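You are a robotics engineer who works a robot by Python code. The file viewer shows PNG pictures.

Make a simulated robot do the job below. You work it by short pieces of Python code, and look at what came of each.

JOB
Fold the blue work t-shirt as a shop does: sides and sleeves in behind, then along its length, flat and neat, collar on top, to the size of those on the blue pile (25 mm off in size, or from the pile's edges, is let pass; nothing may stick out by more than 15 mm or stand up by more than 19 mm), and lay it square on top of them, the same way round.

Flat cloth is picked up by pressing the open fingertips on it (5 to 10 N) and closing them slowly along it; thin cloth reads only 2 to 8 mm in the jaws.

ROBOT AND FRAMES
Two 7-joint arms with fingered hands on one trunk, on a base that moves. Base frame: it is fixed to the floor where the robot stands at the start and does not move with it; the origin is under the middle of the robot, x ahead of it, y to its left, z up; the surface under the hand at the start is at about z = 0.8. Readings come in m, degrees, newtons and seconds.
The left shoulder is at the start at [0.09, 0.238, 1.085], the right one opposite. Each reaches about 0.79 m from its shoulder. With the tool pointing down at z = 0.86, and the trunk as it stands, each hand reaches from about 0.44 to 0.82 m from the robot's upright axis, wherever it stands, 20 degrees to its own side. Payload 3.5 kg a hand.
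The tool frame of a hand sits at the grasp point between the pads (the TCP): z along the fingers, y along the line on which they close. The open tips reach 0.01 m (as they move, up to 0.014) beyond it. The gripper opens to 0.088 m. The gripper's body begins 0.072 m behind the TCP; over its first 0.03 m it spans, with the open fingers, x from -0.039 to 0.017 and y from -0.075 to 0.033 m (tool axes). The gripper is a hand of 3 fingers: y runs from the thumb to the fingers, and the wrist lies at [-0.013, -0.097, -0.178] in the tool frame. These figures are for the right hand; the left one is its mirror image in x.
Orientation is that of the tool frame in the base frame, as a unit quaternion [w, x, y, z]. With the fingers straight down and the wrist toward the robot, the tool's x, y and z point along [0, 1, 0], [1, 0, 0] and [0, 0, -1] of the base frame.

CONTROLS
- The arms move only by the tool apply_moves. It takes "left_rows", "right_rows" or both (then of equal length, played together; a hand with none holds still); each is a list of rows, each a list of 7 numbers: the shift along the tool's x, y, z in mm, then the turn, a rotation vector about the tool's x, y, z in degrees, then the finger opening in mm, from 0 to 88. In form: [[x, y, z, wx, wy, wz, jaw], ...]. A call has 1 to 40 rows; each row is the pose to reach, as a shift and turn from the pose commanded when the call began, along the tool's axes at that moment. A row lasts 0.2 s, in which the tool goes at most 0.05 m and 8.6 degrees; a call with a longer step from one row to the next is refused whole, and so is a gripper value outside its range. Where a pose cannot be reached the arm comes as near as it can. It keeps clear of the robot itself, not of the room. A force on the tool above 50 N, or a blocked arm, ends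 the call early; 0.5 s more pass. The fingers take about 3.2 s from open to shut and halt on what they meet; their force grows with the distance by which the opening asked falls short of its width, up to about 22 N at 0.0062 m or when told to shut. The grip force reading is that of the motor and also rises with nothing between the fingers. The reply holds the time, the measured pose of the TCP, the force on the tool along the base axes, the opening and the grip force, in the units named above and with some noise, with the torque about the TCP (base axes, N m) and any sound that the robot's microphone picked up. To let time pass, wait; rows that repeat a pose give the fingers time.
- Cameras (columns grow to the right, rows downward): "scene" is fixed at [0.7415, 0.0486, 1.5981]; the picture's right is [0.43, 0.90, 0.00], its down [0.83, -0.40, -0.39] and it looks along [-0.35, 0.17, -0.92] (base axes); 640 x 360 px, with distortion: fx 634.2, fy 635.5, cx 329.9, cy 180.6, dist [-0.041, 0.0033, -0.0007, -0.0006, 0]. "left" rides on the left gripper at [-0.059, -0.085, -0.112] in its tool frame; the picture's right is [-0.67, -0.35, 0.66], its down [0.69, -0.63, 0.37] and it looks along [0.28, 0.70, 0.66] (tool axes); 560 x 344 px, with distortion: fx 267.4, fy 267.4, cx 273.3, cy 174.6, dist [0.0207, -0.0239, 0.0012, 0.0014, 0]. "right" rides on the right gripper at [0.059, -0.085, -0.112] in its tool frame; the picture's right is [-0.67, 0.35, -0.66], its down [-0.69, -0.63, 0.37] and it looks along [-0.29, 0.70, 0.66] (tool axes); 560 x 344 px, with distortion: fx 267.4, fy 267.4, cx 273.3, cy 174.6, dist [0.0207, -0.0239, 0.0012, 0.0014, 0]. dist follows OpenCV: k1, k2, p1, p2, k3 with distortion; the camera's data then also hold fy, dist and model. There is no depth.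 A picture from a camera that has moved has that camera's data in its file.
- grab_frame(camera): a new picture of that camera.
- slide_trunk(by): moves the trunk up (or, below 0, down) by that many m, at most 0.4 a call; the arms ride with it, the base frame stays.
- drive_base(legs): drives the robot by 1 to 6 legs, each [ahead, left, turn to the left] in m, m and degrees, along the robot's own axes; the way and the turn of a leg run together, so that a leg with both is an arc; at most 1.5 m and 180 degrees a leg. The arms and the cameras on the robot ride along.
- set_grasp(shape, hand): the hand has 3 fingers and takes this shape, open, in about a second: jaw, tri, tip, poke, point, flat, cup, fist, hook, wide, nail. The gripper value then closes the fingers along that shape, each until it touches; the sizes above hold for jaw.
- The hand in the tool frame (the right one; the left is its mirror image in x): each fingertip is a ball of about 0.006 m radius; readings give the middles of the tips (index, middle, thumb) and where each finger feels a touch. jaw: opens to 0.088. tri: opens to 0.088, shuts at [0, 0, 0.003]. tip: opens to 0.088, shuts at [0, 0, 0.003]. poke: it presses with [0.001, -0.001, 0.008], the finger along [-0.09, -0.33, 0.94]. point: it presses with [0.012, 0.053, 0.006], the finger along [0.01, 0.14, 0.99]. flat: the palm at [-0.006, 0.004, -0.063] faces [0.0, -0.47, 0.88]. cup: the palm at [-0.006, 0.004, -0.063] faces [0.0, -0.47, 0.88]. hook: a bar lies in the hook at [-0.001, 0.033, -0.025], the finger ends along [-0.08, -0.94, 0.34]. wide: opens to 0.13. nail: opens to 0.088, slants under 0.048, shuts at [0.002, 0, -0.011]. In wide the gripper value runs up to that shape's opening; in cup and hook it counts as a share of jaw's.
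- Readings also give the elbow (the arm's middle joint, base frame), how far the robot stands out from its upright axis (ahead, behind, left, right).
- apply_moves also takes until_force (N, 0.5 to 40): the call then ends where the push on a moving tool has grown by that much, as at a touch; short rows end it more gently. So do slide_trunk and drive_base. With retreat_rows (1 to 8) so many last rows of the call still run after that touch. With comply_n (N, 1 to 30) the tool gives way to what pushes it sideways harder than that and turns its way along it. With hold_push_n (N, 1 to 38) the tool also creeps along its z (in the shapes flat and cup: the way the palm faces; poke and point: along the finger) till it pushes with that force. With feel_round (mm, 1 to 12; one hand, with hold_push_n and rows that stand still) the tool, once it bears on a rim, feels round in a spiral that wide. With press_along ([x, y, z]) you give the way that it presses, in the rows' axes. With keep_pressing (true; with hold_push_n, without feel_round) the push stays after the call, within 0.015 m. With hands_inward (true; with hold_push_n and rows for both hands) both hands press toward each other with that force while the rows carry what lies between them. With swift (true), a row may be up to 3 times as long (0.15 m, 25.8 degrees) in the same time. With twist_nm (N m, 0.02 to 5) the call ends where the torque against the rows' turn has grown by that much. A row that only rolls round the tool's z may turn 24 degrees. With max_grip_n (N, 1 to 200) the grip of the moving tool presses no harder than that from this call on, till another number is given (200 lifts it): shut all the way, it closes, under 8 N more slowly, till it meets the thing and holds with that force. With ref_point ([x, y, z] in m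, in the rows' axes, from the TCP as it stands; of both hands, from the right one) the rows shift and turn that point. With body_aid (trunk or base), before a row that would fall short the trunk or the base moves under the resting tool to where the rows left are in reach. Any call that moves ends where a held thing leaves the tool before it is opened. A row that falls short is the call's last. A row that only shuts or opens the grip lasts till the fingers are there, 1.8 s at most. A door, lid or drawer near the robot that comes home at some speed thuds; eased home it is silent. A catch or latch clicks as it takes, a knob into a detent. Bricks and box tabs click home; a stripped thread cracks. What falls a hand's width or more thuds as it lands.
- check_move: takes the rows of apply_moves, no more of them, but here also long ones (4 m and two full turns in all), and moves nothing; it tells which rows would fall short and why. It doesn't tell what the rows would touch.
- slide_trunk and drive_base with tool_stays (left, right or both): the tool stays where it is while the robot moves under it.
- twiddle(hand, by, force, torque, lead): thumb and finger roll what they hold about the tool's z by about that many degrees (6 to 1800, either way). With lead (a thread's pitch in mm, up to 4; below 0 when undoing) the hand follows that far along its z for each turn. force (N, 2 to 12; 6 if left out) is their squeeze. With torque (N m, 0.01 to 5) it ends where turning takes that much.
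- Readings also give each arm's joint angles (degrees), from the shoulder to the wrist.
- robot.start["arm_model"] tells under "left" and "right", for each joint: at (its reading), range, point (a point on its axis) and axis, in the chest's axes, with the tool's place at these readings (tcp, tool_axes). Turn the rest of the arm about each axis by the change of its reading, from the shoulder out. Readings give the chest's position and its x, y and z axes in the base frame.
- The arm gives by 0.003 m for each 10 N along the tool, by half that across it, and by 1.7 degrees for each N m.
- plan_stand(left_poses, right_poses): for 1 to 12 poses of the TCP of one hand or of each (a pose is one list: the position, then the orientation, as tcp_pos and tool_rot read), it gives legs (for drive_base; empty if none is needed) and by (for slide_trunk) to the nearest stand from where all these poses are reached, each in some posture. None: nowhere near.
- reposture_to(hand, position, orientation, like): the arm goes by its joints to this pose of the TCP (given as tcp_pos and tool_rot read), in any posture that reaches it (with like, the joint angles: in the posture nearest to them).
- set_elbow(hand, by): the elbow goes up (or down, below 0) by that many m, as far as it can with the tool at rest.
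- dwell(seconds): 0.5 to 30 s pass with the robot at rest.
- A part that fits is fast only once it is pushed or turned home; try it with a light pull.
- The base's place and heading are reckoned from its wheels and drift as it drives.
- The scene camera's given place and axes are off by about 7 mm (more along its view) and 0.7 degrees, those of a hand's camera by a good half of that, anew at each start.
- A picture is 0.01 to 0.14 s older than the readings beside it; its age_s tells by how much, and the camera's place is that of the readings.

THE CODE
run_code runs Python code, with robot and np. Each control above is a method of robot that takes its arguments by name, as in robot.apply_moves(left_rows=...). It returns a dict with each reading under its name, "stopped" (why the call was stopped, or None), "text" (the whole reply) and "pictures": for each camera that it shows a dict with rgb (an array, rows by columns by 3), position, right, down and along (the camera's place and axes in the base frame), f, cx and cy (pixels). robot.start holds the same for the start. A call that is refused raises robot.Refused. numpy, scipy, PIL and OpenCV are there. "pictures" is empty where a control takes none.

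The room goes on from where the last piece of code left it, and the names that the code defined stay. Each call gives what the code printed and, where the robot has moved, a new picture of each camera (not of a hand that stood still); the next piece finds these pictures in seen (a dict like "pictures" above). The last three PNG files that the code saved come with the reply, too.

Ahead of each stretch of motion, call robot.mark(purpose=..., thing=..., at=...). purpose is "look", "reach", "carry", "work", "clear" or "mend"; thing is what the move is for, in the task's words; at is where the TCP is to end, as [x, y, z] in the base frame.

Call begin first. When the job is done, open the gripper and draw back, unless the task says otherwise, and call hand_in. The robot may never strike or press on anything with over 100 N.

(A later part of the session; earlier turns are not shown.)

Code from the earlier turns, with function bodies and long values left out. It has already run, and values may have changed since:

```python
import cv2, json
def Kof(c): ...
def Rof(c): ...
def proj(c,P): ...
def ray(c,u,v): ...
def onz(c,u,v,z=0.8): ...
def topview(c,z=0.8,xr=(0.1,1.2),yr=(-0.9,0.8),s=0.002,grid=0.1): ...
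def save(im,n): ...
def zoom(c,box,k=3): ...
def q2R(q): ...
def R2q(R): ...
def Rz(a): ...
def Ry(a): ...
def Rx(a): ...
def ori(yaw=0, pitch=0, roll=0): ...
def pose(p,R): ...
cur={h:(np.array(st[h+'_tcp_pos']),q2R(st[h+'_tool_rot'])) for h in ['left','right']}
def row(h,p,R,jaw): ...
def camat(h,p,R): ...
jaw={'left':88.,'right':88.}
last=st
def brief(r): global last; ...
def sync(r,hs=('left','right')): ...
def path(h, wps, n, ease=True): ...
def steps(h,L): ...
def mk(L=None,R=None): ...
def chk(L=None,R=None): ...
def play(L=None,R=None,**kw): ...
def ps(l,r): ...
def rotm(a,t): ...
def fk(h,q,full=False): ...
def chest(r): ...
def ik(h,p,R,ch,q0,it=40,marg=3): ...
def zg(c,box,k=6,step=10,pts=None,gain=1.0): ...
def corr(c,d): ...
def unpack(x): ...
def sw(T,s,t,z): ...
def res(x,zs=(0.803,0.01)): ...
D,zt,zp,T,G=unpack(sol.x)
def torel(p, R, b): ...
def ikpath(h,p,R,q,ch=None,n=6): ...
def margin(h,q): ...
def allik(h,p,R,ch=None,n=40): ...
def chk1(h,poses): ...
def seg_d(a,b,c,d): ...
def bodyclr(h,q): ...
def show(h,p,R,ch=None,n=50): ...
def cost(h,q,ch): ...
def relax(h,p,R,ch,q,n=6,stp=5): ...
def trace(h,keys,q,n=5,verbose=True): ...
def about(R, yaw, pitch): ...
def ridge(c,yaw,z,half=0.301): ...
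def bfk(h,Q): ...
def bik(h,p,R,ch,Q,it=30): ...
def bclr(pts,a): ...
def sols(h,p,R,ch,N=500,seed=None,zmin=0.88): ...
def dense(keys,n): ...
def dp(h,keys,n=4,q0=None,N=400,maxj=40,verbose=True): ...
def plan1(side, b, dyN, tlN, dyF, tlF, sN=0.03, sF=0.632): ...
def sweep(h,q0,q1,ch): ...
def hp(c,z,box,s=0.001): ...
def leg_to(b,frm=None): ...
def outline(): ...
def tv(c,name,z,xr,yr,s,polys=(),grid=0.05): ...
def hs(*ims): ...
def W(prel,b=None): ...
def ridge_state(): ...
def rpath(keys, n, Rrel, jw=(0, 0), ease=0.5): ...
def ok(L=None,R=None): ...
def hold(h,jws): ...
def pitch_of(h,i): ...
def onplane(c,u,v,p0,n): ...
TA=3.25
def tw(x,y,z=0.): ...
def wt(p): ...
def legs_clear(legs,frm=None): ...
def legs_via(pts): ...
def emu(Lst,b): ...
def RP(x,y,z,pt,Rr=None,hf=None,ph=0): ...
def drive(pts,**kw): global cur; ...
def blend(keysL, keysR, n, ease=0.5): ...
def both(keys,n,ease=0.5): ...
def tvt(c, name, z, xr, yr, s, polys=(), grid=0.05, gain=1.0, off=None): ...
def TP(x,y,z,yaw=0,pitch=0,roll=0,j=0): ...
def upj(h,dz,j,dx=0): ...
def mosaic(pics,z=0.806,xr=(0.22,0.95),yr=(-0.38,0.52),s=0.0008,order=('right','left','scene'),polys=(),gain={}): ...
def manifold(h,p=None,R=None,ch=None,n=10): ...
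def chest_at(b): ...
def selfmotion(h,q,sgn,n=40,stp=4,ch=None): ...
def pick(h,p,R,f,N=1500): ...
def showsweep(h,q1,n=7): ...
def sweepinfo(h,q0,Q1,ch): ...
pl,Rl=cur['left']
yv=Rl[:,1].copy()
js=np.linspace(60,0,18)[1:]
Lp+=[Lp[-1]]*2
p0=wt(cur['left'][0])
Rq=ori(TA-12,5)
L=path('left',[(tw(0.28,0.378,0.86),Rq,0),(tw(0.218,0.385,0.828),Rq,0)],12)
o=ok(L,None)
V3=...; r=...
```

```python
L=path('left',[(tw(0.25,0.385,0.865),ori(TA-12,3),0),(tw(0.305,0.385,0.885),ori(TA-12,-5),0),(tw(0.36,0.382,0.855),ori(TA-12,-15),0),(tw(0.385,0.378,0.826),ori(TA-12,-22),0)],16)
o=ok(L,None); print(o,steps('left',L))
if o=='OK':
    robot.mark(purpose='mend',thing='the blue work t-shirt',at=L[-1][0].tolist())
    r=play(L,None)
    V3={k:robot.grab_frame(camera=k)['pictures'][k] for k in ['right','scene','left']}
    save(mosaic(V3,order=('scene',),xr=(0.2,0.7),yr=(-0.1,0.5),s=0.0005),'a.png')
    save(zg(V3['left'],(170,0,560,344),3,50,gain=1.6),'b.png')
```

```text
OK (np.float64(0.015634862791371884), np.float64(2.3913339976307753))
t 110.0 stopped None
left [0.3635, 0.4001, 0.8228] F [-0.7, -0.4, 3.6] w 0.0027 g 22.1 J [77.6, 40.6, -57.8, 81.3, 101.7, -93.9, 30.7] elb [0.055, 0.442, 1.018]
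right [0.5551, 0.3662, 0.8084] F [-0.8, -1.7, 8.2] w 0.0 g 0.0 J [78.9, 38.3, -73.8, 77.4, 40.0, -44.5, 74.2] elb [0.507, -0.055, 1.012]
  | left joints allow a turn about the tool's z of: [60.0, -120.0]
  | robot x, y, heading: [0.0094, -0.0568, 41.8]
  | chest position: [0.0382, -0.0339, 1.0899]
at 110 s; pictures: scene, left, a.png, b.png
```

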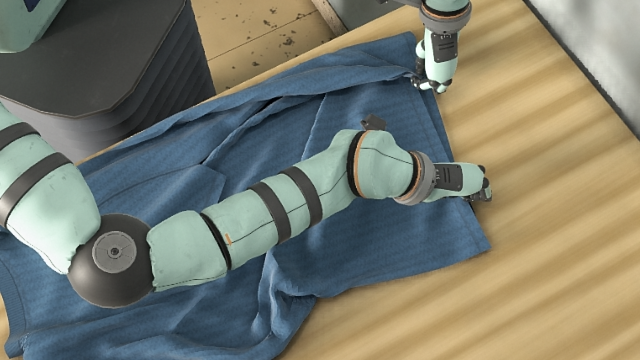

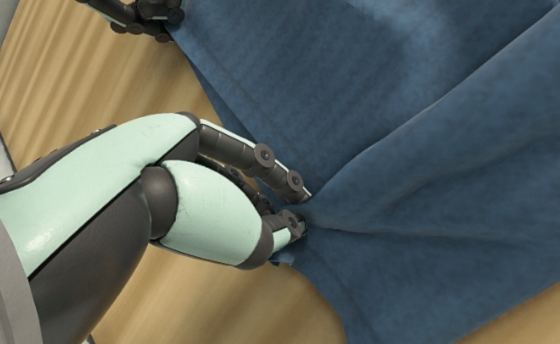

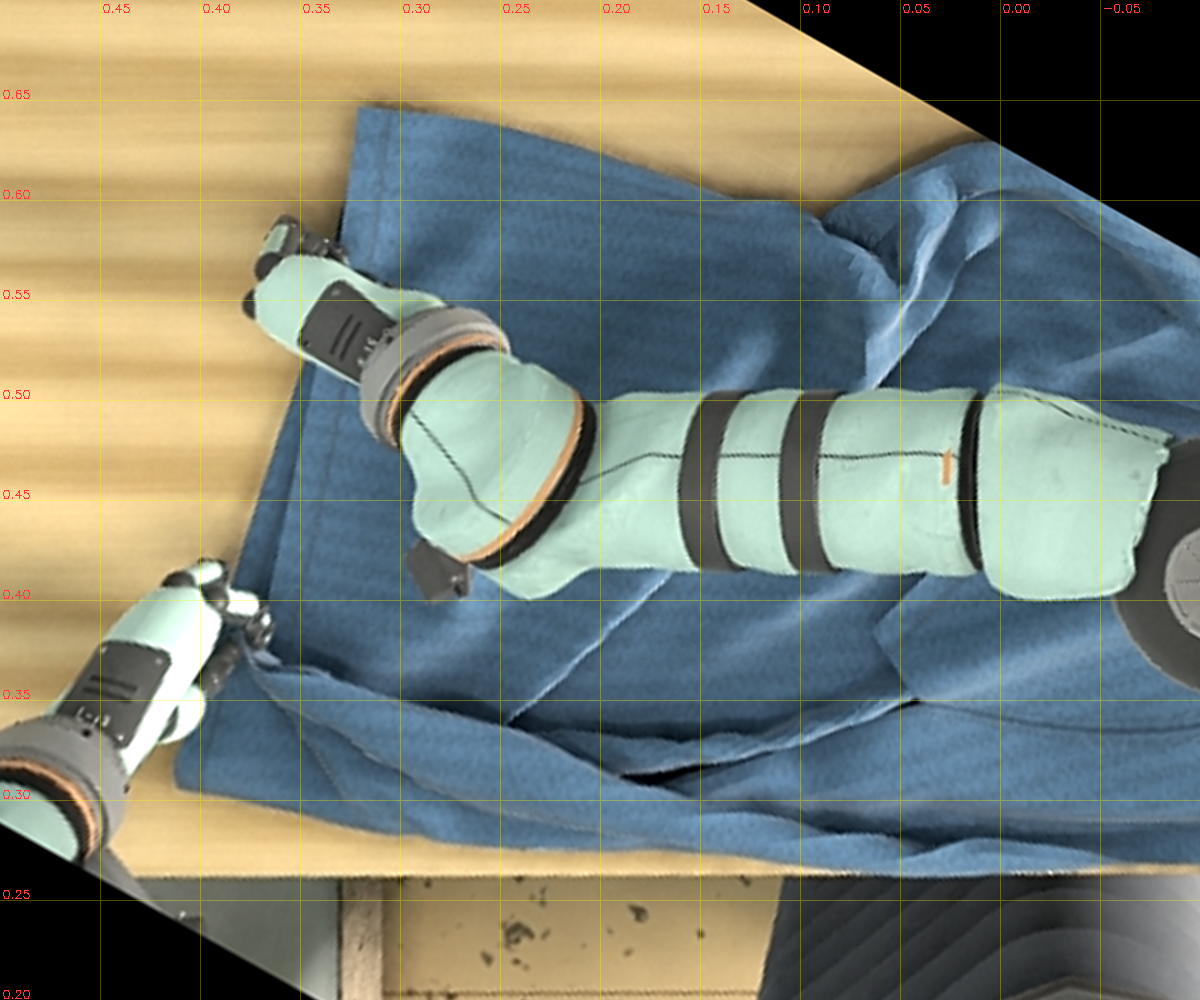

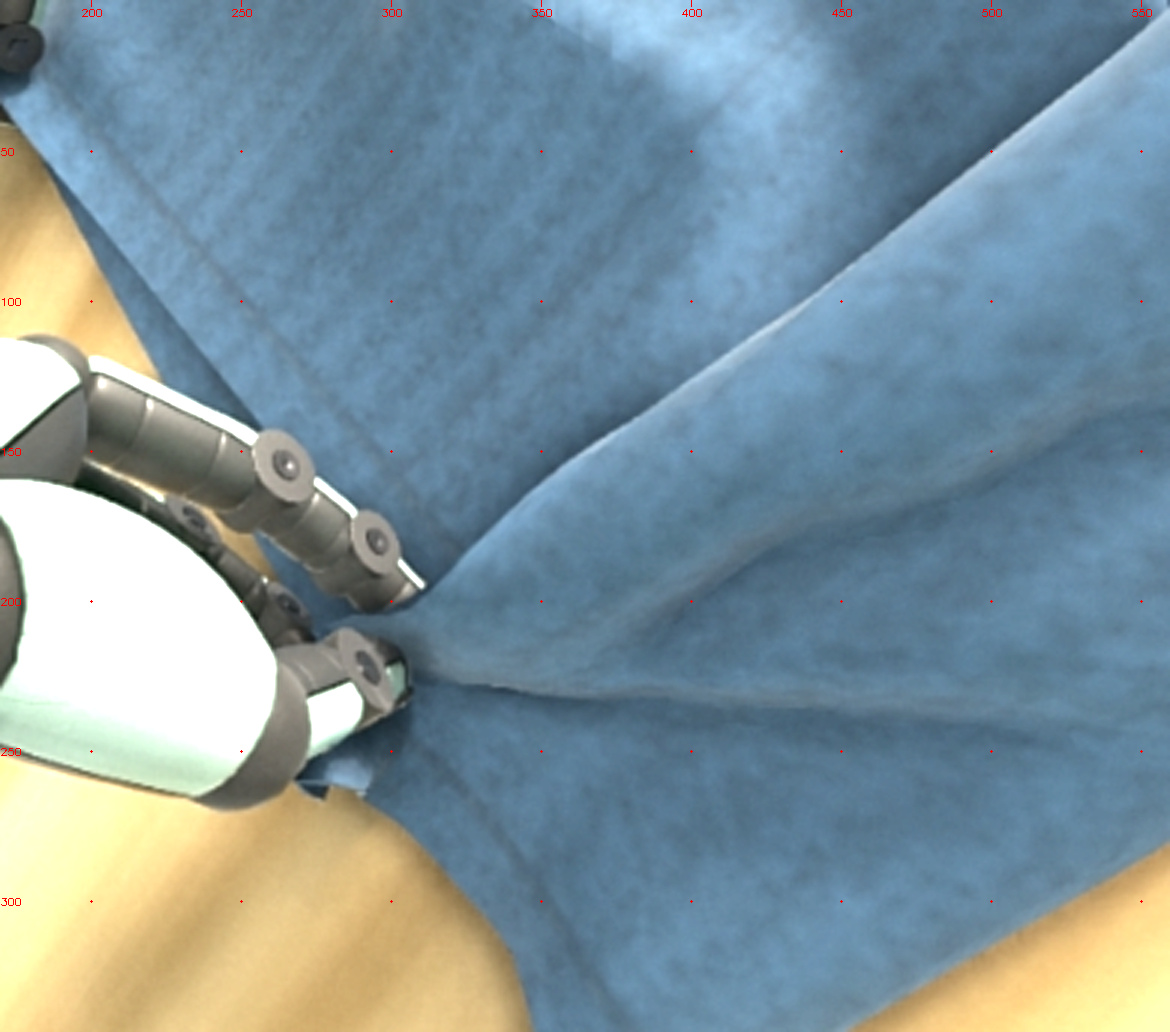

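```python
R=path('right',[(cur['right'][0]+np.array([0,0.004,0.03]),cur['right'][1],0),TP(0.58,0.2,0.95,45,10,0,0),TP(0.60,-0.08,1.06,20,5,0,0)],14)
o=ok(None,R); print(o,steps('right',R))
if o=='OK':
    robot.mark(purpose='mend',thing='the blue work t-shirt',at=R[-1][0].tolist())
    r=play(None,R)
    r=robot.set_grasp(shape='jaw',hand='right'); brief(r); jaw['right']=88.
    V4={k:robot.grab_frame(camera=k)['pictures'][k] for k in ['right','scene','left']}
    save(hs(mosaic(V4,order=('scene',),xr=(0.22,0.9),s=0.0011),mosaic(V4,order=('right',),xr=(0.22,0.9),yr=(-0.36,0.4),s=0.0011)),'a.png')
```

```text
OK (np.float64(0.04653119918457218), np.float64(4.054772512637973))
t 113.7 stopped None
left [0.3647, 0.4, 0.8219] F [0.1, -1.2, 4.6] w 0.0027 g 22.2 J [77.4, 40.5, -57.8, 81.2, 101.4, -93.7, 30.6] elb [0.055, 0.441, 1.018]
right [0.6047, -0.0472, 1.0559] F [1.3, -0.4, -1.1] w 0.0 g 0.0 J [93.0, 116.6, -63.5, 130.2, 103.8, -83.1, 86.0] elb [0.427, -0.382, 1.202]
  | right joints allow a turn about the tool's z of: [50.0, -90.0]
  | robot x, y, heading: [0.0094, -0.0568, 41.8]
  | chest position: [0.0393, -0.0346, 1.0902]
t 114.6 stopped None
left [0.3646, 0.4, 0.8219] F [0.3, -1.4, 4.2] w 0.0027 g 22.0 J [77.4, 40.5, -57.8, 81.1, 101.4, -93.7, 30.5] elb [0.055, 0.441, 1.018]
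right [0.6054, -0.0467, 1.0561] F [1.7, -0.5, -0.3] w 0.0809 g 0.0 J [93.0, 116.4, -63.5, 130.0, 103.7, -83.2, 86.0] elb [0.428, -0.381, 1.201]
  | robot x, y, heading: [0.0094, -0.0568, 41.8]
  | chest position: [0.0392, -0.0347, 1.0902]
at 115 s; pictures: scene, right, a.png
```

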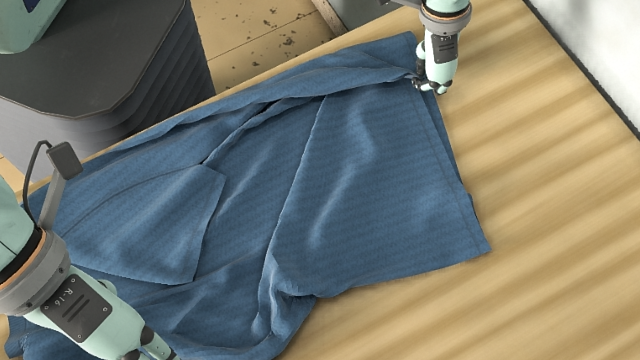

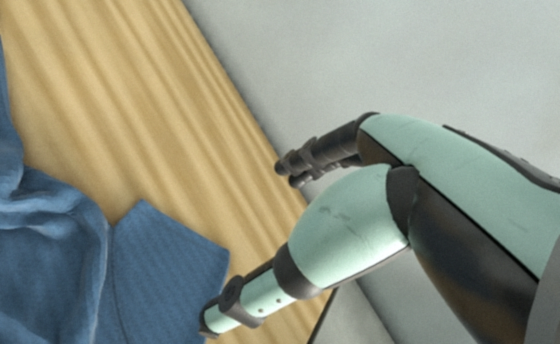

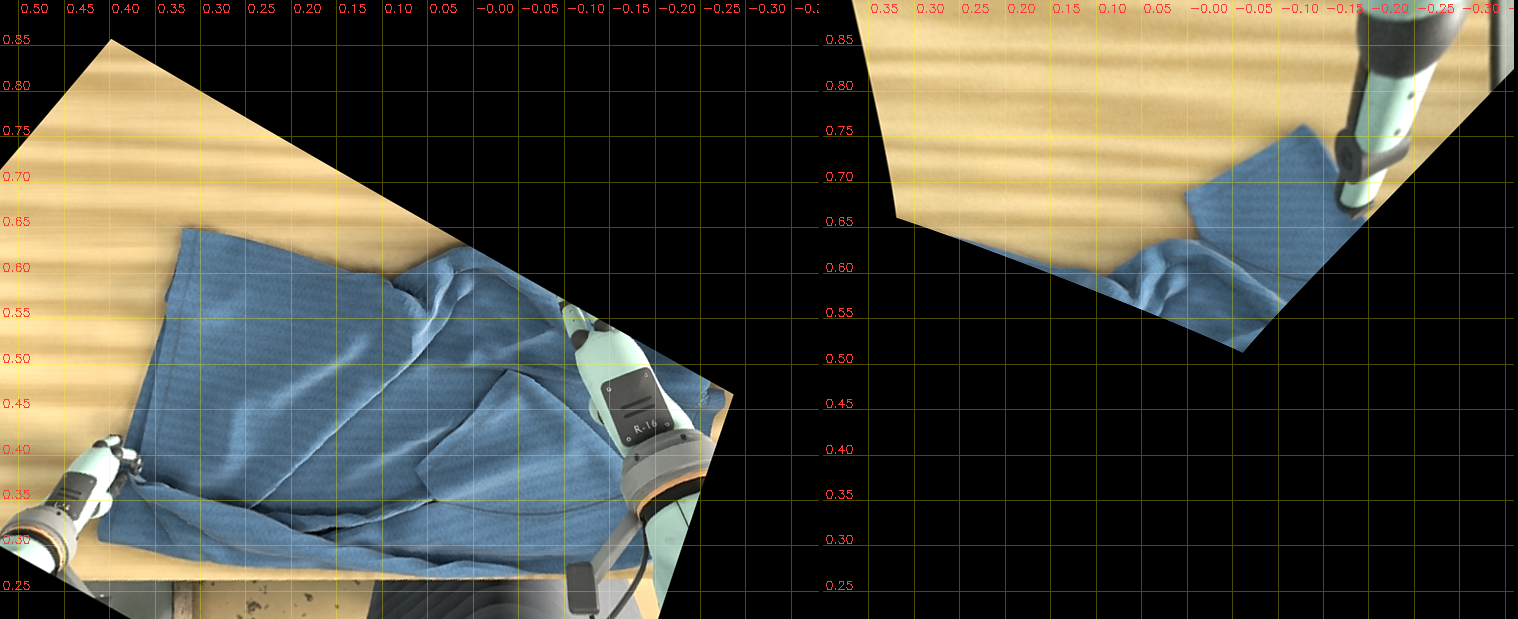

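```python
fr=[robot.grab_frame(camera='scene')['pictures']['scene'] for i in range(6)]
c=dict(fr[0]); c['rgb']=np.mean([f['rgb'] for f in fr],0).astype(np.uint8)
im=tvt(c,'scene',0.808,(0.24,0.68),(-0.2,0.46),0.00045,gain=1.7); save(im,'a.png')
import shutil, importlib.util
print(shutil.which('gcc'),shutil.which('cc'),importlib.util.find_spec('numba'))
```

```text
None None None
at 115 s; pictures: a.png
```

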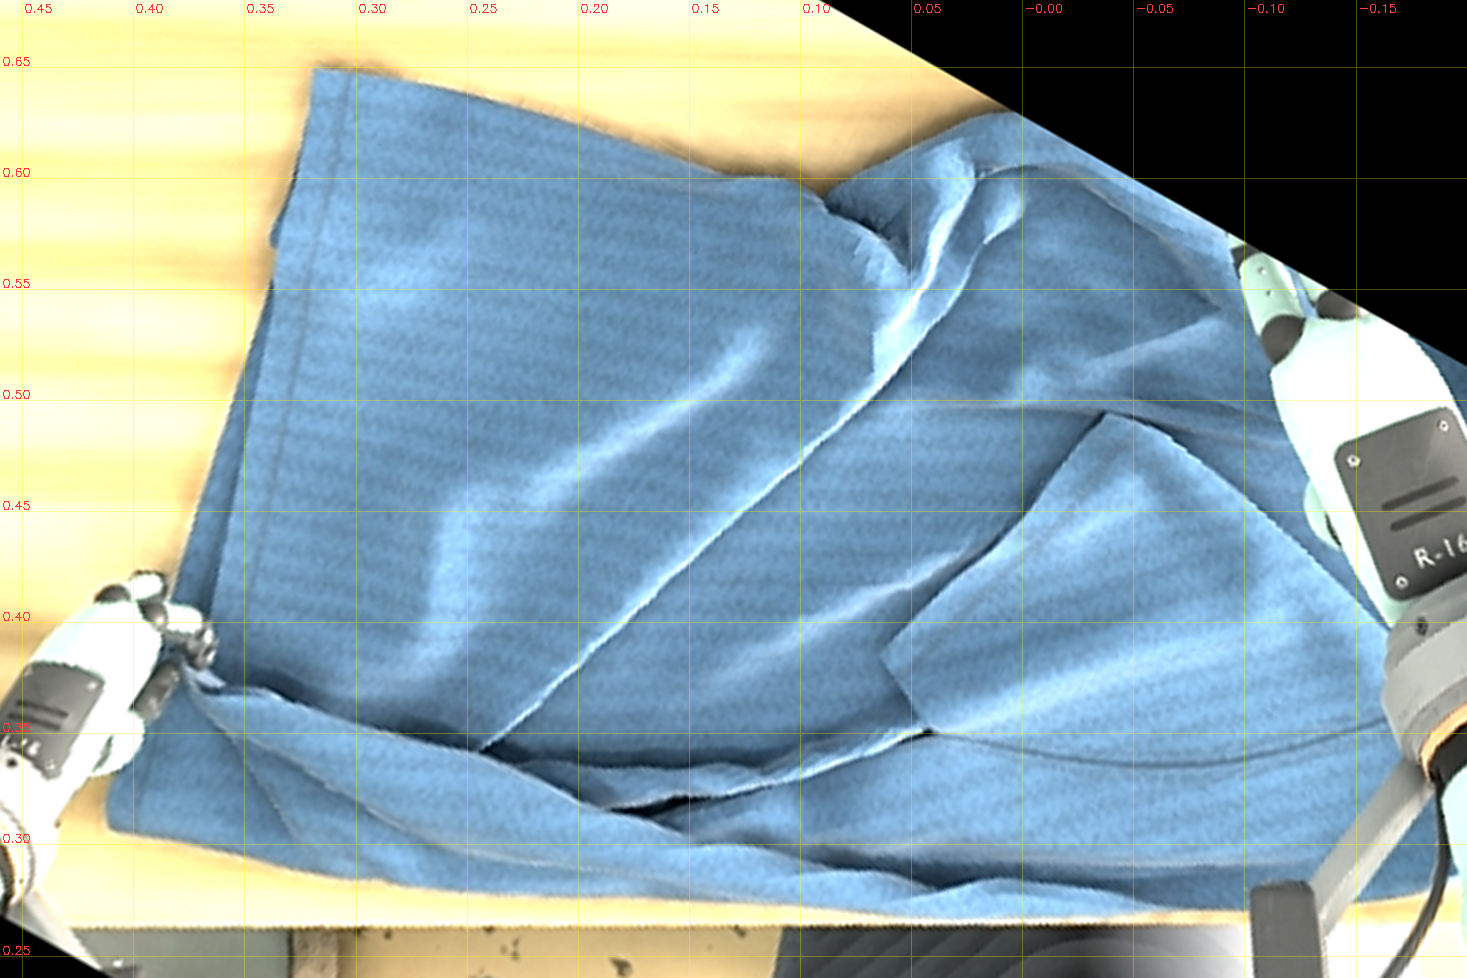

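```python
L=[upj('left',0,20),upj('left',0,36)]+[(p,Rm,max(j,36)) for p,Rm,j in path('left',[(cur['left'][0]+tw(0.005,0.008,0.035),cur['left'][1],40),TP(0.42,0.37,0.97,15,0,0,44)],8)]
o=ok(L,None); print(o,steps('left',L))
B4=(-0.05,-0.02,3.25); print(legs_clear(legs_via([B4])))
if o=='OK':
    robot.mark(purpose='mend',thing='the blue work t-shirt',at=tw(0.615,0.28,0.82).tolist())
    r=play(L,None)
    r=drive([B4])
    V5={k:robot.grab_frame(camera=k)['pictures'][k] for k in ['right','scene','left']}
```

```text
OK (np.float64(0.02742070093062907), np.float64(6.086366525298967))
(np.float64(0.042), (np.float64(-0.05), np.float64(-0.02), 3.3))
t 119.0 stopped None
left [0.3992, 0.395, 0.9665] F [-1.0, 0.5, 2.6] w 0.0418 g 0.1 J [85.4, 49.2, -52.9, 98.8, 89.4, -91.3, 69.1] elb [0.035, 0.46, 1.078]
right [0.6053, -0.0466, 1.0561] F [1.4, -0.3, -0.3] w 0.0874 g 0.1 J [92.8, 116.3, -63.6, 130.0, 103.4, -83.0, 86.1] elb [0.428, -0.381, 1.202]
  | left joints allow a turn about the tool's z of: [110.0, -110.0]
  | robot x, y, heading: [0.0094, -0.0568, 41.8]
  | chest position: [0.0388, -0.035, 1.0913]
t 121.4 stopped None
left [0.5377, 0.088, 0.9658] F [-1.3, -1.3, 3.2] w 0.0418 g 0.0 J [85.4, 49.2, -52.9, 98.9, 89.3, -91.3, 69.1] elb [0.295, 0.368, 1.078]
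right [0.4211, -0.385, 1.0559] F [0.3, -2.2, -0.4] w 0.0874 g 0.1 J [92.8, 116.2, -63.6, 130.0, 103.4, -83.0, 86.1] elb [0.073, -0.534, 1.202]
  | robot x, y, heading: [-0.0499, -0.0213, 2.9]
  | chest position: [-0.0125, -0.02, 1.0913]
at 121 s; pictures: scene, right, left
```

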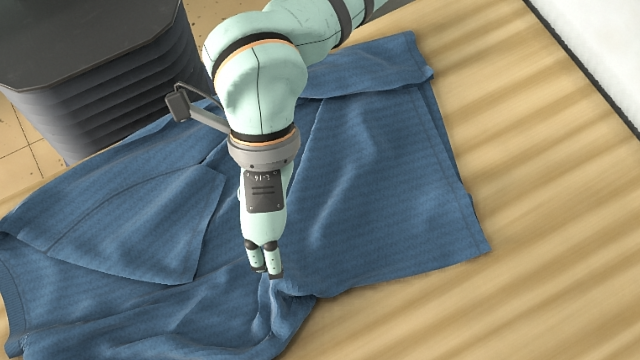

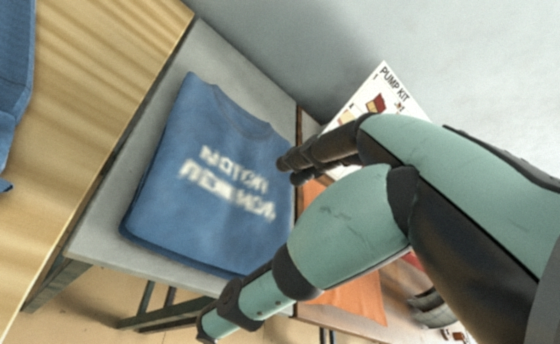

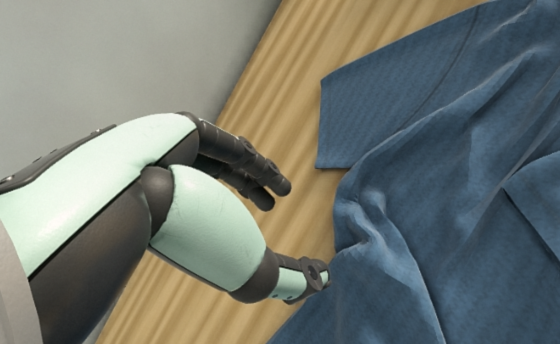

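```python
L=path('left',[TP(0.59,0.295,0.90,-10,0,0,44)],10); R=path('right',[TP(0.55,-0.26,0.97,0,0,0,60),TP(0.57,-0.225,0.90,15,0,0,56)],10)
o=ok(L+[TP(0.62,0.28,0.81,-10,0,0,44)],R+[TP(0.61,-0.21,0.81,20,0,0,56)]); print(o,steps('left',L),steps('right',R))
if o=='OK':
    robot.mark(purpose='mend',thing='the blue work t-shirt',at=tw(0.61,-0.21,0.82).tolist())
    r=play(L,R)
    V5={k:robot.grab_frame(camera=k)['pictures'][k] for k in ['right','scene','left']}
    save(hs(tvt(V5['left'],'left',0.804,(0.5,0.72),(0.18,0.38),0.0004,grid=0.02,gain=1.5),tvt(V5['right'],'right',0.804,(0.5,0.8),(-0.3,-0.06),0.0004,grid=0.02,gain=1.3)),'a.png')
```

```text
OK (np.float64(0.031152469414740553), np.float64(1.7197931070472683)) (np.float64(0.04123988100626994), np.float64(4.987198755936189))
t 124.5 stopped None
left [0.5724, 0.3269, 0.9001] F [-0.2, -0.5, 2.1] w 0.0418 g 0.0 J [66.0, 68.2, -44.2, 87.9, 88.0, -72.7, 44.3] elb [0.209, 0.461, 1.054]
right [0.5818, -0.1909, 0.9003] F [-0.9, -2.3, -0.3] w 0.0558 g 0.1 J [82.1, 65.5, -66.0, 97.1, 84.2, -68.2, 60.4] elb [0.292, -0.442, 1.093]
  | left joints allow a turn about the tool's z of: [80.0, -100.0]
  | right joints allow a turn about the tool's z of: [90.0, -100.0]
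  | robot x, y, heading: [-0.0498, -0.0214, 3.0]
  | chest position: [-0.0119, -0.0189, 1.0913]
at 125 s; pictures: scene, right, left, a.png
```

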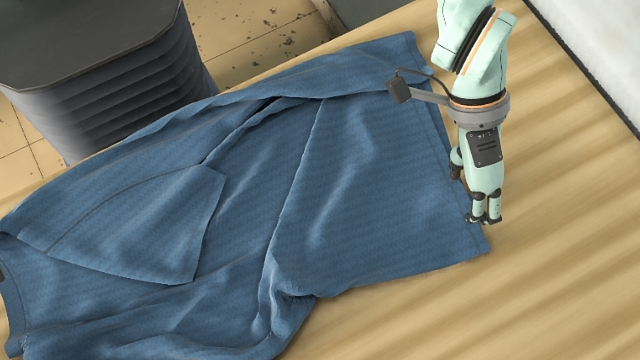

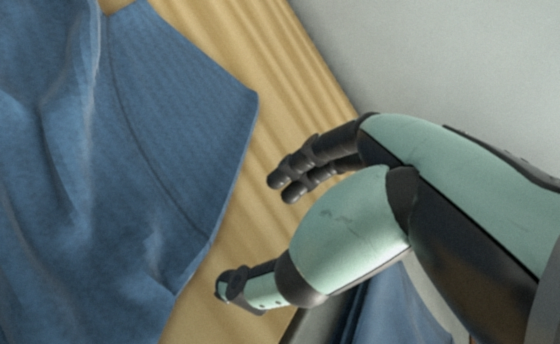

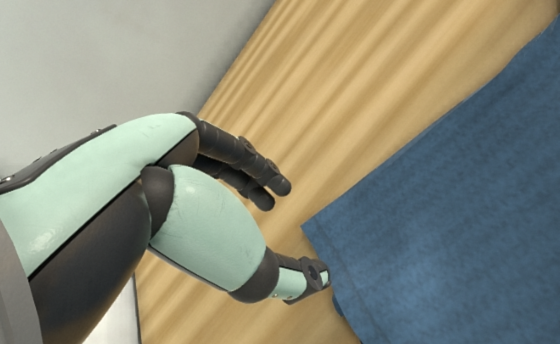

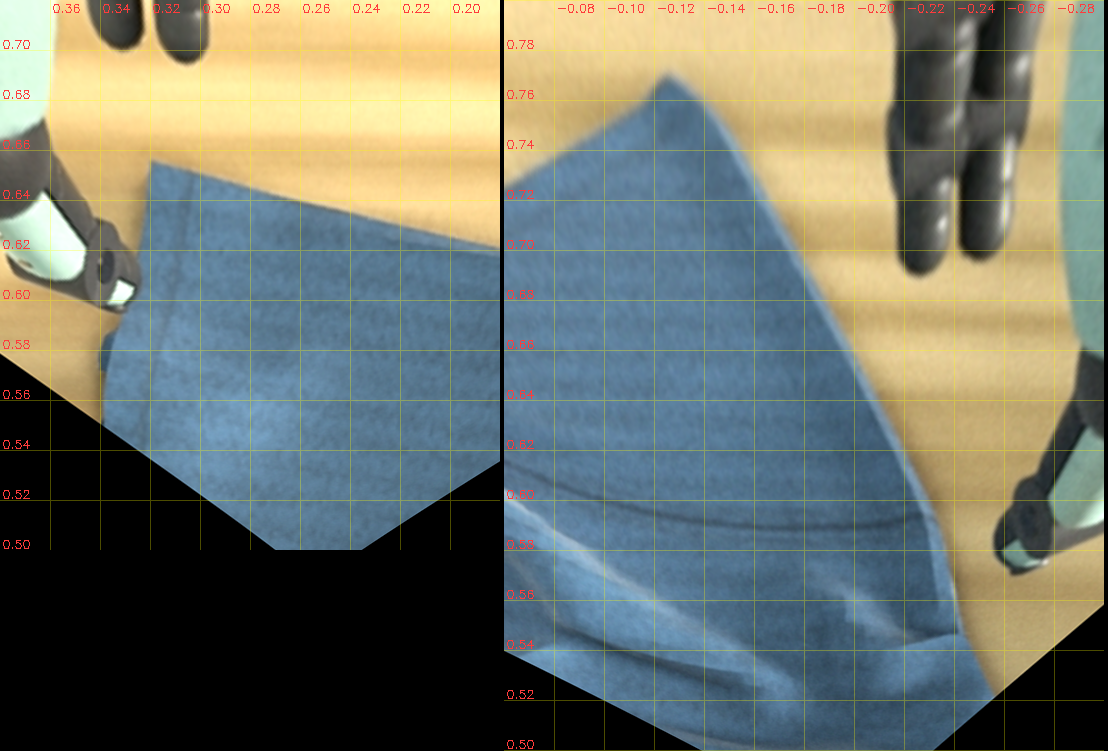

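```python
def pinch(PL=None,PR=None,n=6,force=8,z0=0.8145,nclose=13):
    # P: pose at the hover height; go there, press, close
    L=path('left',[PL],n) if PL else None; R=path('right',[PR],n) if PR else None
    o=ok(L+[(np.r_[PL[0][:2],z0-0.006],PL[1],PL[2])] if PL else None,R+[(np.r_[PR[0][:2],z0-0.006],PR[1],PR[2])] if PR else None)
    if o!='OK': print(o); return
    play(L,R)
    def dn(h,P): 
        return [(np.r_[cur[h][0][:2],max(z0,cur[h][0][2]-0.006*(i+1))],cur[h][1],P[2]) for i in range(8)] if P else None
    r=play(dn('left',PL),dn('right',PR),hold_push_n=force)
    def cl(h,P): return hold(h,[P[2]]+list(np.linspace(P[2],0,nclose+1)[1:])+[0]) if P else None
    return r,cl
robot.mark(purpose='mend',thing='the blue work t-shirt',at=tw(0.592,-0.189,0.812).tolist())
PL_,PR_=TP(0.609,0.285,0.826,-13,0.5,0,44),TP(0.592,-0.189,0.826,-2,0.5,0,52)
r,cl=pinch(PL_,PR_)
if min(r['left_force'][2],r['right_force'][2])>4.5 and max(r['left_tcp_pos'][2],r['right_tcp_pos'][2])<0.8165:
    r=play(cl('left',PL_),cl('right',PR_),hold_push_n=8); print(r['left_fingertips'],r['right_fingertips'])
```

```text
t 126.4 stopped None
left [0.5911, 0.3182, 0.8263] F [-0.9, -0.2, 2.8] w 0.0418 g 0.0 J [61.7, 60.5, -45.6, 79.8, 80.6, -63.2, 35.7] elb [0.221, 0.442, 1.014]
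right [0.6018, -0.1537, 0.8271] F [0.7, -2.3, 2.1] w 0.0524 g 0.0 J [79.5, 52.0, -70.4, 89.6, 68.0, -74.9, 87.7] elb [0.321, -0.392, 1.049]
  | left joints allow a turn about the tool's z of: [60.0, -120.0]
  | right joints allow a turn about the tool's z of: [80.0, -100.0]
  | robot x, y, heading: [-0.0498, -0.0214, 3.0]
  | chest position: [-0.0119, -0.0187, 1.0913]
t 128.5 stopped None
left [0.5915, 0.3183, 0.8114] F [-0.4, -0.3, 5.7] w 0.0425 g 0.1 J [60.7, 59.1, -45.9, 78.2, 79.1, -61.3, 34.6] elb [0.222, 0.438, 1.006]
right [0.6017, -0.1532, 0.8119] F [2.4, -1.6, 9.2] w 0.051 g 0.0 J [78.1, 50.8, -70.7, 88.1, 66.0, -73.3, 87.4] elb [0.321, -0.389, 1.039]
  | left joints allow a turn about the tool's z of: [60.0, -120.0]
  | right joints allow a turn about the tool's z of: [80.0, -100.0]
  | robot x, y, heading: [-0.0498, -0.0214, 3.0]
  | chest position: [-0.0134, -0.0187, 1.0915]
t 134.7 stopped None
left [0.5913, 0.3177, 0.8101] F [-1.4, -0.2, 8.4] w 0.0044 g 21.7 J [60.6, 58.9, -45.8, 78.1, 78.8, -61.0, 34.6] elb [0.222, 0.438, 1.005]
right [0.6018, -0.1532, 0.811] F [0.5, 1.1, 6.6] w 0.0071 g 22.2 J [77.8, 50.7, -70.6, 88.1, 65.3, -73.0, 87.4] elb [0.321, -0.389, 1.038]
  | left joints allow a turn about the tool's z of: [60.0, -120.0]
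  | right joints allow a turn about the tool's z of: [80.0, -100.0]
  | robot x, y, heading: [-0.0499, -0.0214, 3.0]
  | chest position: [-0.014, -0.0188, 1.0914]
[[-0.0049, 0.0044, 0.0019], [0.009, 0.0085, 0.002], [0.0033, -0.0023, 0.0]] [[0.0019, 0.0078, 0.002], [-0.0101, 0.009, 0.0018], [-0.0005, -0.0041, 0.0016]]
at 135 s; pictures: scene, right, left
```

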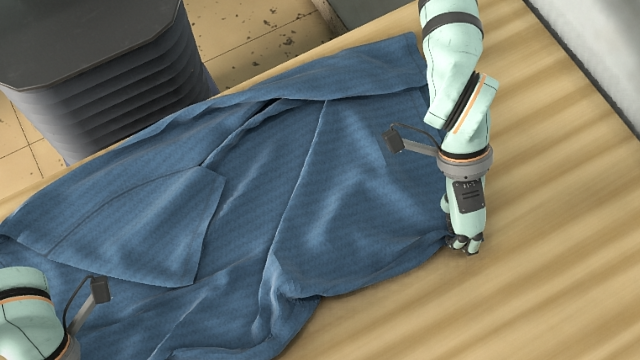

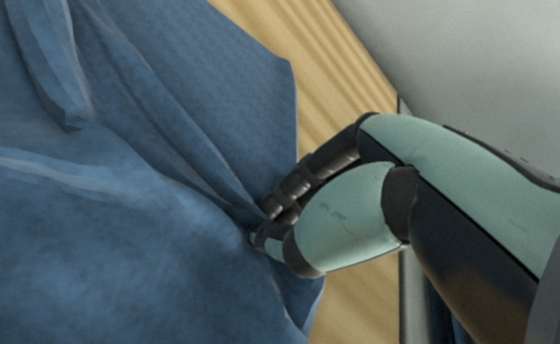

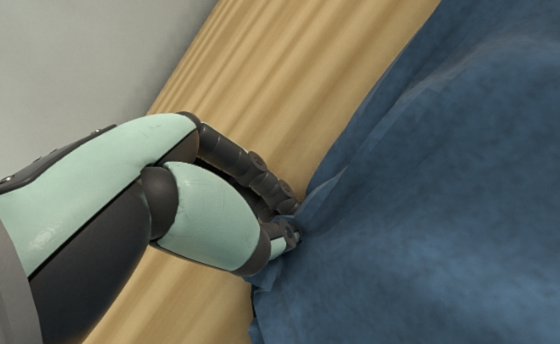

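```python
RrelN=(ori(-4,0,0),ori(0,0,0))
L,R=both([RP(0.595,0.055,0.86,0,hf=0.25),RP(0.56,0.0675,1.02,20,hf=0.269)],12,0.5)
o=ok(L,R); print(o)
if o=='OK':
    robot.mark(purpose='mend',thing='the blue work t-shirt',at=R[-1][0].tolist())
    r=play(L,R); print(ridge_state()); print(np.linalg.norm(np.array(r['left_tcp_pos'])-r['right_tcp_pos']))
```

```text
OK
t 138.4 stopped None
left [0.5411, 0.3681, 1.0164] F [-0.1, -0.4, 3.4] w 0.0044 g 22.2 J [57.3, 87.0, -31.8, 107.2, 76.6, -61.5, 57.4] elb [0.132, 0.505, 1.105]
right [0.5725, -0.1685, 1.016] F [0.5, -0.6, -1.1] w 0.0061 g 21.9 J [89.5, 68.6, -62.0, 113.7, 70.2, -86.3, 96.8] elb [0.289, -0.445, 1.128]
  | left joints allow a turn about the tool's z of: [130.0, -80.0]
  | right joints allow a turn about the tool's z of: [50.0, -160.0]
  | robot x, y, heading: [-0.0498, -0.0214, 3.0]
  | chest position: [-0.0119, -0.0184, 1.0906]
[0.55527257 0.0991394  1.02       3.25       0.269     ]
0.5375180741147222
at 139 s; pictures: scene, right, left
```

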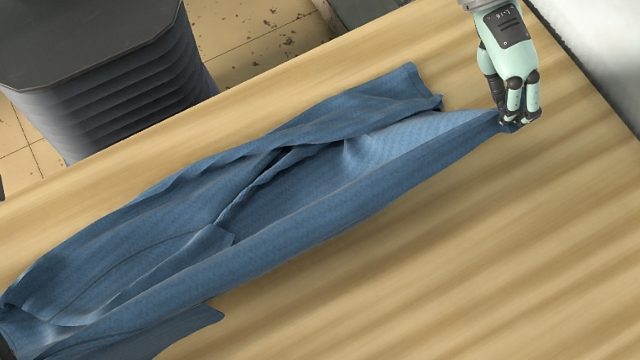

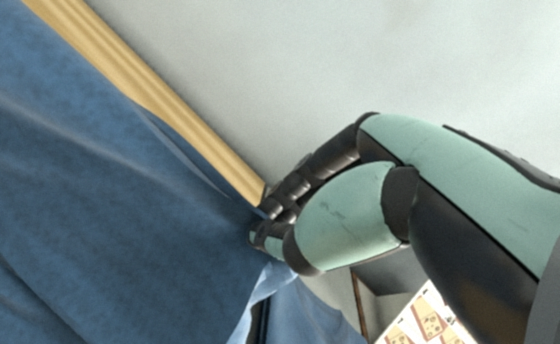

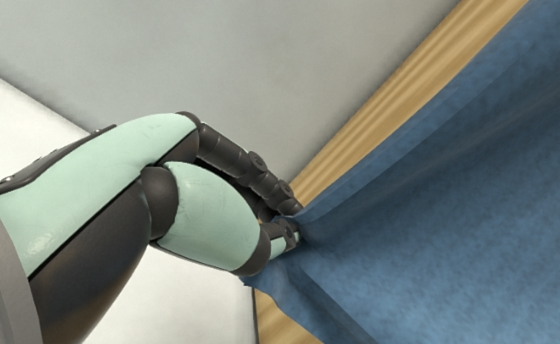

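```python
def sideview(c,name,s=0.001,gain=1.3,depth=0.45,dx=0.0):
    c=corr(c,D[name]); a=np.array(last['left_tcp_pos']); b=np.array(last['right_tcp_pos']); d=b-a; d[2]=0; Ln=np.linalg.norm(d); d/=Ln; n=np.cross(d,[0,0,-1.])
    us=np.arange(-0.1,Ln+0.16,s); zs=np.arange(0.06,-depth,-s); U,Z=np.meshgrid(us,zs)
    P=a+U[...,None]*d+Z[...,None]*np.array([0,0,1.])+dx*n
    uv=proj(c,P.reshape(-1,3)).reshape(*U.shape,2).astype(np.float32)
    im=np.clip(cv2.remap(c['rgb'],uv[...,0],uv[...,1],cv2.INTER_CUBIC)*float(gain),0,255).astype(np.uint8)
    for z in np.arange(0,-depth,-0.05): cv2.line(im,(0,int((0.06-z)/s)),(im.shape[1],int((0.06-z)/s)),(255,0,0) if z==0 else (200,200,0),1)
    for u in (0,Ln): cv2.line(im,(int((u+0.1)/s),0),(int((u+0.1)/s),im.shape[0]),(255,0,0),1)
    return im
save(np.vstack([sideview(seen[k],k,depth=0.22) for k in ['left','right','scene']]),'a.png')
```

```text
at 139 s; pictures: a.png
```

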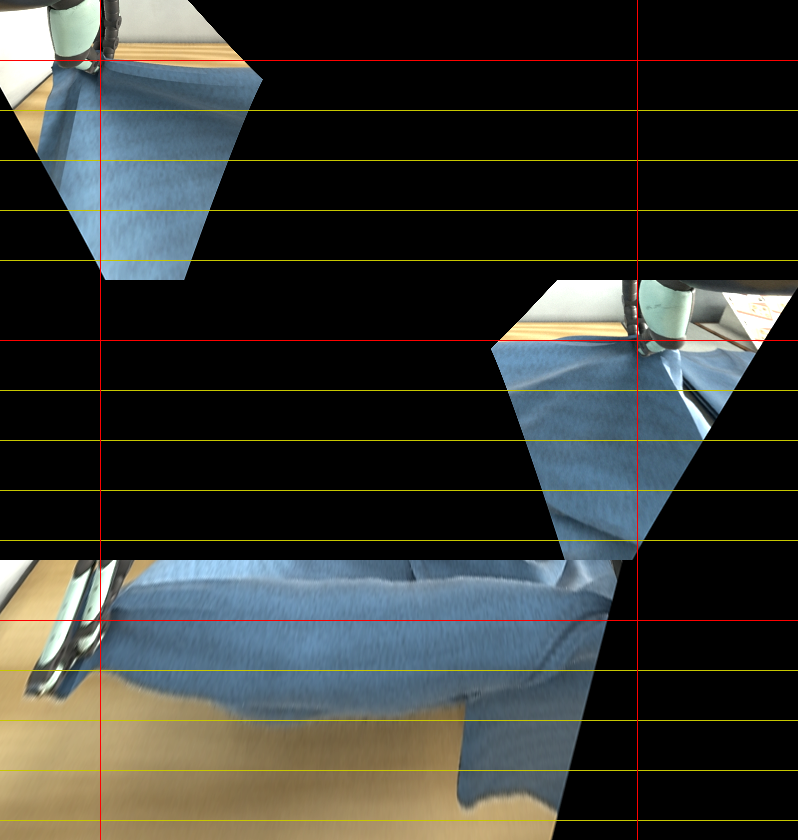

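```python
HF2=0.2705
L,R=both([RP(0.52,0.0675,1.14,35,hf=HF2),RP(0.48,0.0675,1.27,55,hf=HF2)],12,0.6)
o=ok(L,R); print(o)
if o=='OK':
    robot.mark(purpose='mend',thing='the blue work t-shirt',at=R[-1][0].tolist())
    r=play(L,R); print(np.linalg.norm(np.array(r['left_tcp_pos'])-r['right_tcp_pos']))
    if r['left_elbow'][1]<0.525 and min(r['left_width'],r['right_width'])>0.001:
        r=drive([(-0.33,-0.06,3.25)])
```

```text
OK
t 143.4 stopped None
left [0.4604, 0.3657, 1.2662] F [-1.6, 0.5, -0.5] w 0.0044 g 21.6 J [60.1, 123.8, -24.6, 120.8, 55.3, -32.9, 83.8] elb [-0.006, 0.481, 1.241]
right [0.4946, -0.1742, 1.2671] F [0.0, -1.0, -2.8] w 0.0051 g 22.0 J [105.2, 79.8, -48.4, 129.2, 66.5, -97.6, 104.5] elb [0.243, -0.467, 1.202]
  | left joints allow a turn about the tool's z of: [360.0, -70.0]
  | right joints allow a turn about the tool's z of: [40.0, -310.0]
  | robot x, y, heading: [-0.0498, -0.0214, 3.0]
  | chest position: [-0.0133, -0.0187, 1.0908]
0.5409828647933316
t 146.4 stopped None
left [0.1709, 0.3258, 1.2677] F [-1.7, -0.7, 0.7] w 0.0044 g 22.1 J [60.1, 123.8, -24.4, 120.9, 55.5, -33.1, 83.8] elb [-0.293, 0.442, 1.241]
right [0.2052, -0.2132, 1.2682] F [-1.3, -2.2, -2.1] w 0.0051 g 22.3 J [105.2, 79.8, -48.4, 129.3, 66.5, -97.6, 104.5] elb [-0.044, -0.506, 1.203]
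  | robot x, y, heading: [-0.3375, -0.0612, 3.2]
  | chest position: [-0.3021, -0.0578, 1.0909]
at 147 s; pictures: scene, right, left
```

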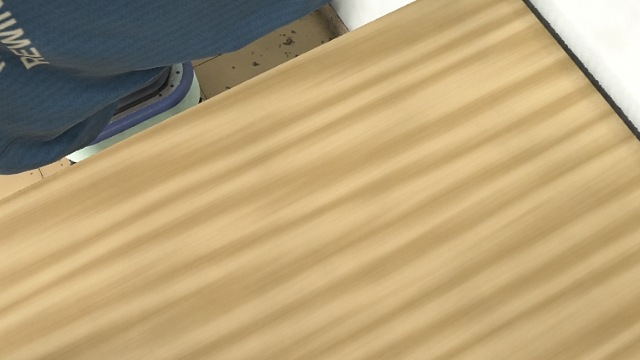

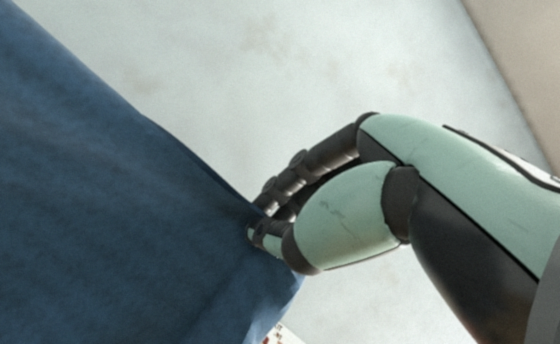

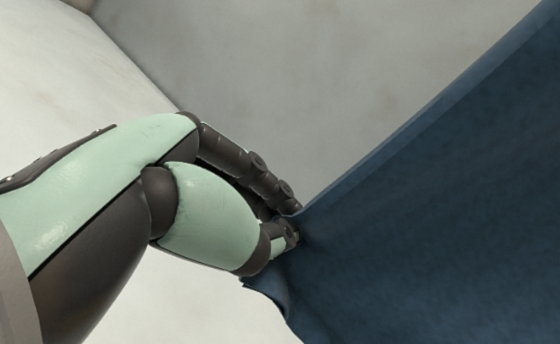

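```python
a=sideview(seen['scene'],'scene',depth=0.7,gain=2.2); b=np.maximum(sideview(seen['left'],'left',depth=0.7,gain=2),sideview(seen['right'],'right',depth=0.7,gain=2))
save(hs(a,b),'a.png'); save(zg(seen['scene'],(0,0,350,190),4,50,gain=2.3),'b.png')
```

```text
at 147 s; pictures: a.png, b.png
```

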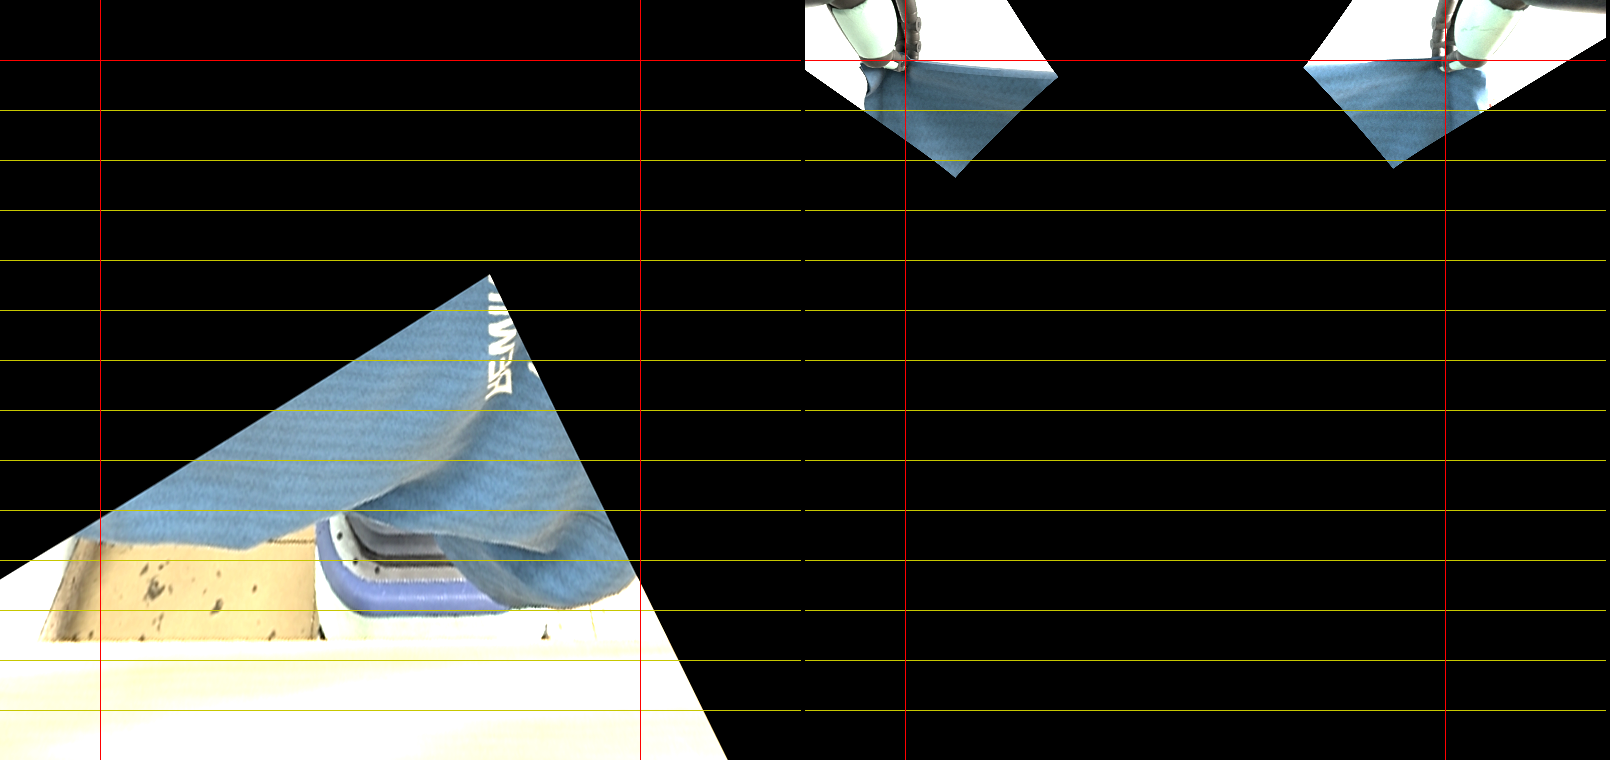

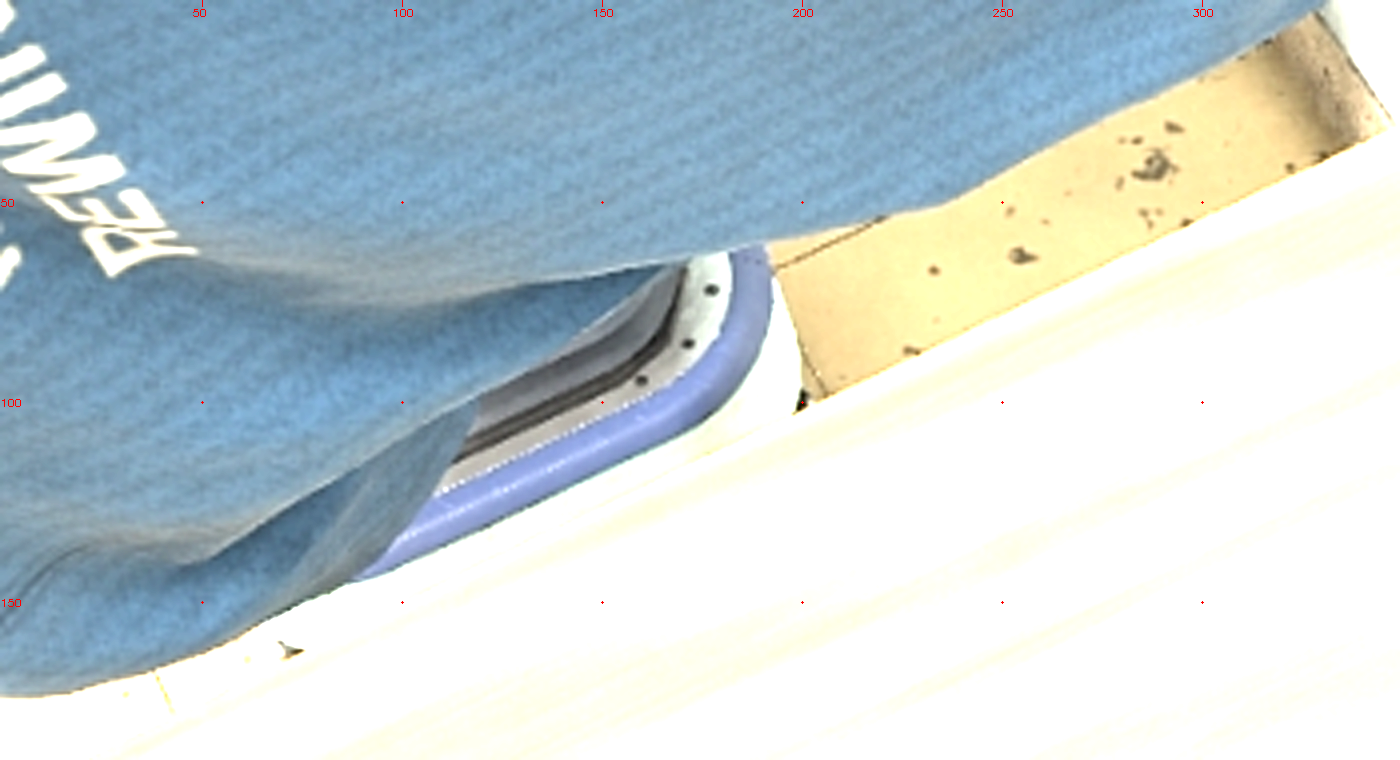

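```python
HF2=0.272
L,R=both([RP(0.235,0.06,1.16,45,hf=HF2),RP(0.235,0.06,1.02,22,hf=HF2)],11,0.6)
o=ok(L,R); print(o,wt([*last['robot x, y, heading'][:2],0]))
B5=(0.012,-0.041,3.25)
if o=='OK':
    robot.mark(purpose='mend',thing='the blue work t-shirt',at=tw(0.58,-0.21,1.02).tolist())
    r=play(L,R); print(np.linalg.norm(np.array(r['left_tcp_pos'])-r['right_tcp_pos']))
    if min(r['left_width'],r['right_width'])>0.001 and r['left_elbow'][1]<0.50:
        r=drive([B5])
```

```text
OK [-0.34042679 -0.04196775  0.        ]
t 151.9 stopped None
left [0.2171, 0.345, 1.0182] F [-0.6, -1.1, 2.0] w 0.0044 g 21.8 J [51.4, 99.8, -33.2, 114.4, 73.9, -48.8, 60.3] elb [-0.204, 0.474, 1.147]
right [0.2481, -0.1974, 1.0189] F [0.2, -0.6, -0.4] w 0.0048 g 21.7 J [87.9, 70.2, -60.6, 123.7, 68.5, -93.0, 105.9] elb [-0.005, -0.491, 1.127]
  | left joints allow a turn about the tool's z of: [10.0, -80.0]
  | right joints allow a turn about the tool's z of: [40.0, -170.0]
  | robot x, y, heading: [-0.3373, -0.0611, 3.2]
  | chest position: [-0.2997, -0.0572, 1.0911]
0.543285606288258
t 155.2 stopped None
left [0.5728, 0.3657, 1.0187] F [-1.5, -0.6, -0.4] w 0.0044 g 22.0 J [51.4, 99.8, -33.2, 114.4, 73.9, -48.8, 60.3] elb [0.151, 0.494, 1.147]
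right [0.6042, -0.1771, 1.0193] F [-0.7, -0.5, -0.9] w 0.0048 g 21.6 J [88.0, 70.3, -60.5, 123.6, 68.9, -92.9, 105.7] elb [0.352, -0.471, 1.127]
  | robot x, y, heading: [0.0139, -0.0394, 3.3]
  | chest position: [0.0566, -0.0371, 1.091]
at 156 s; pictures: scene, right, left
```

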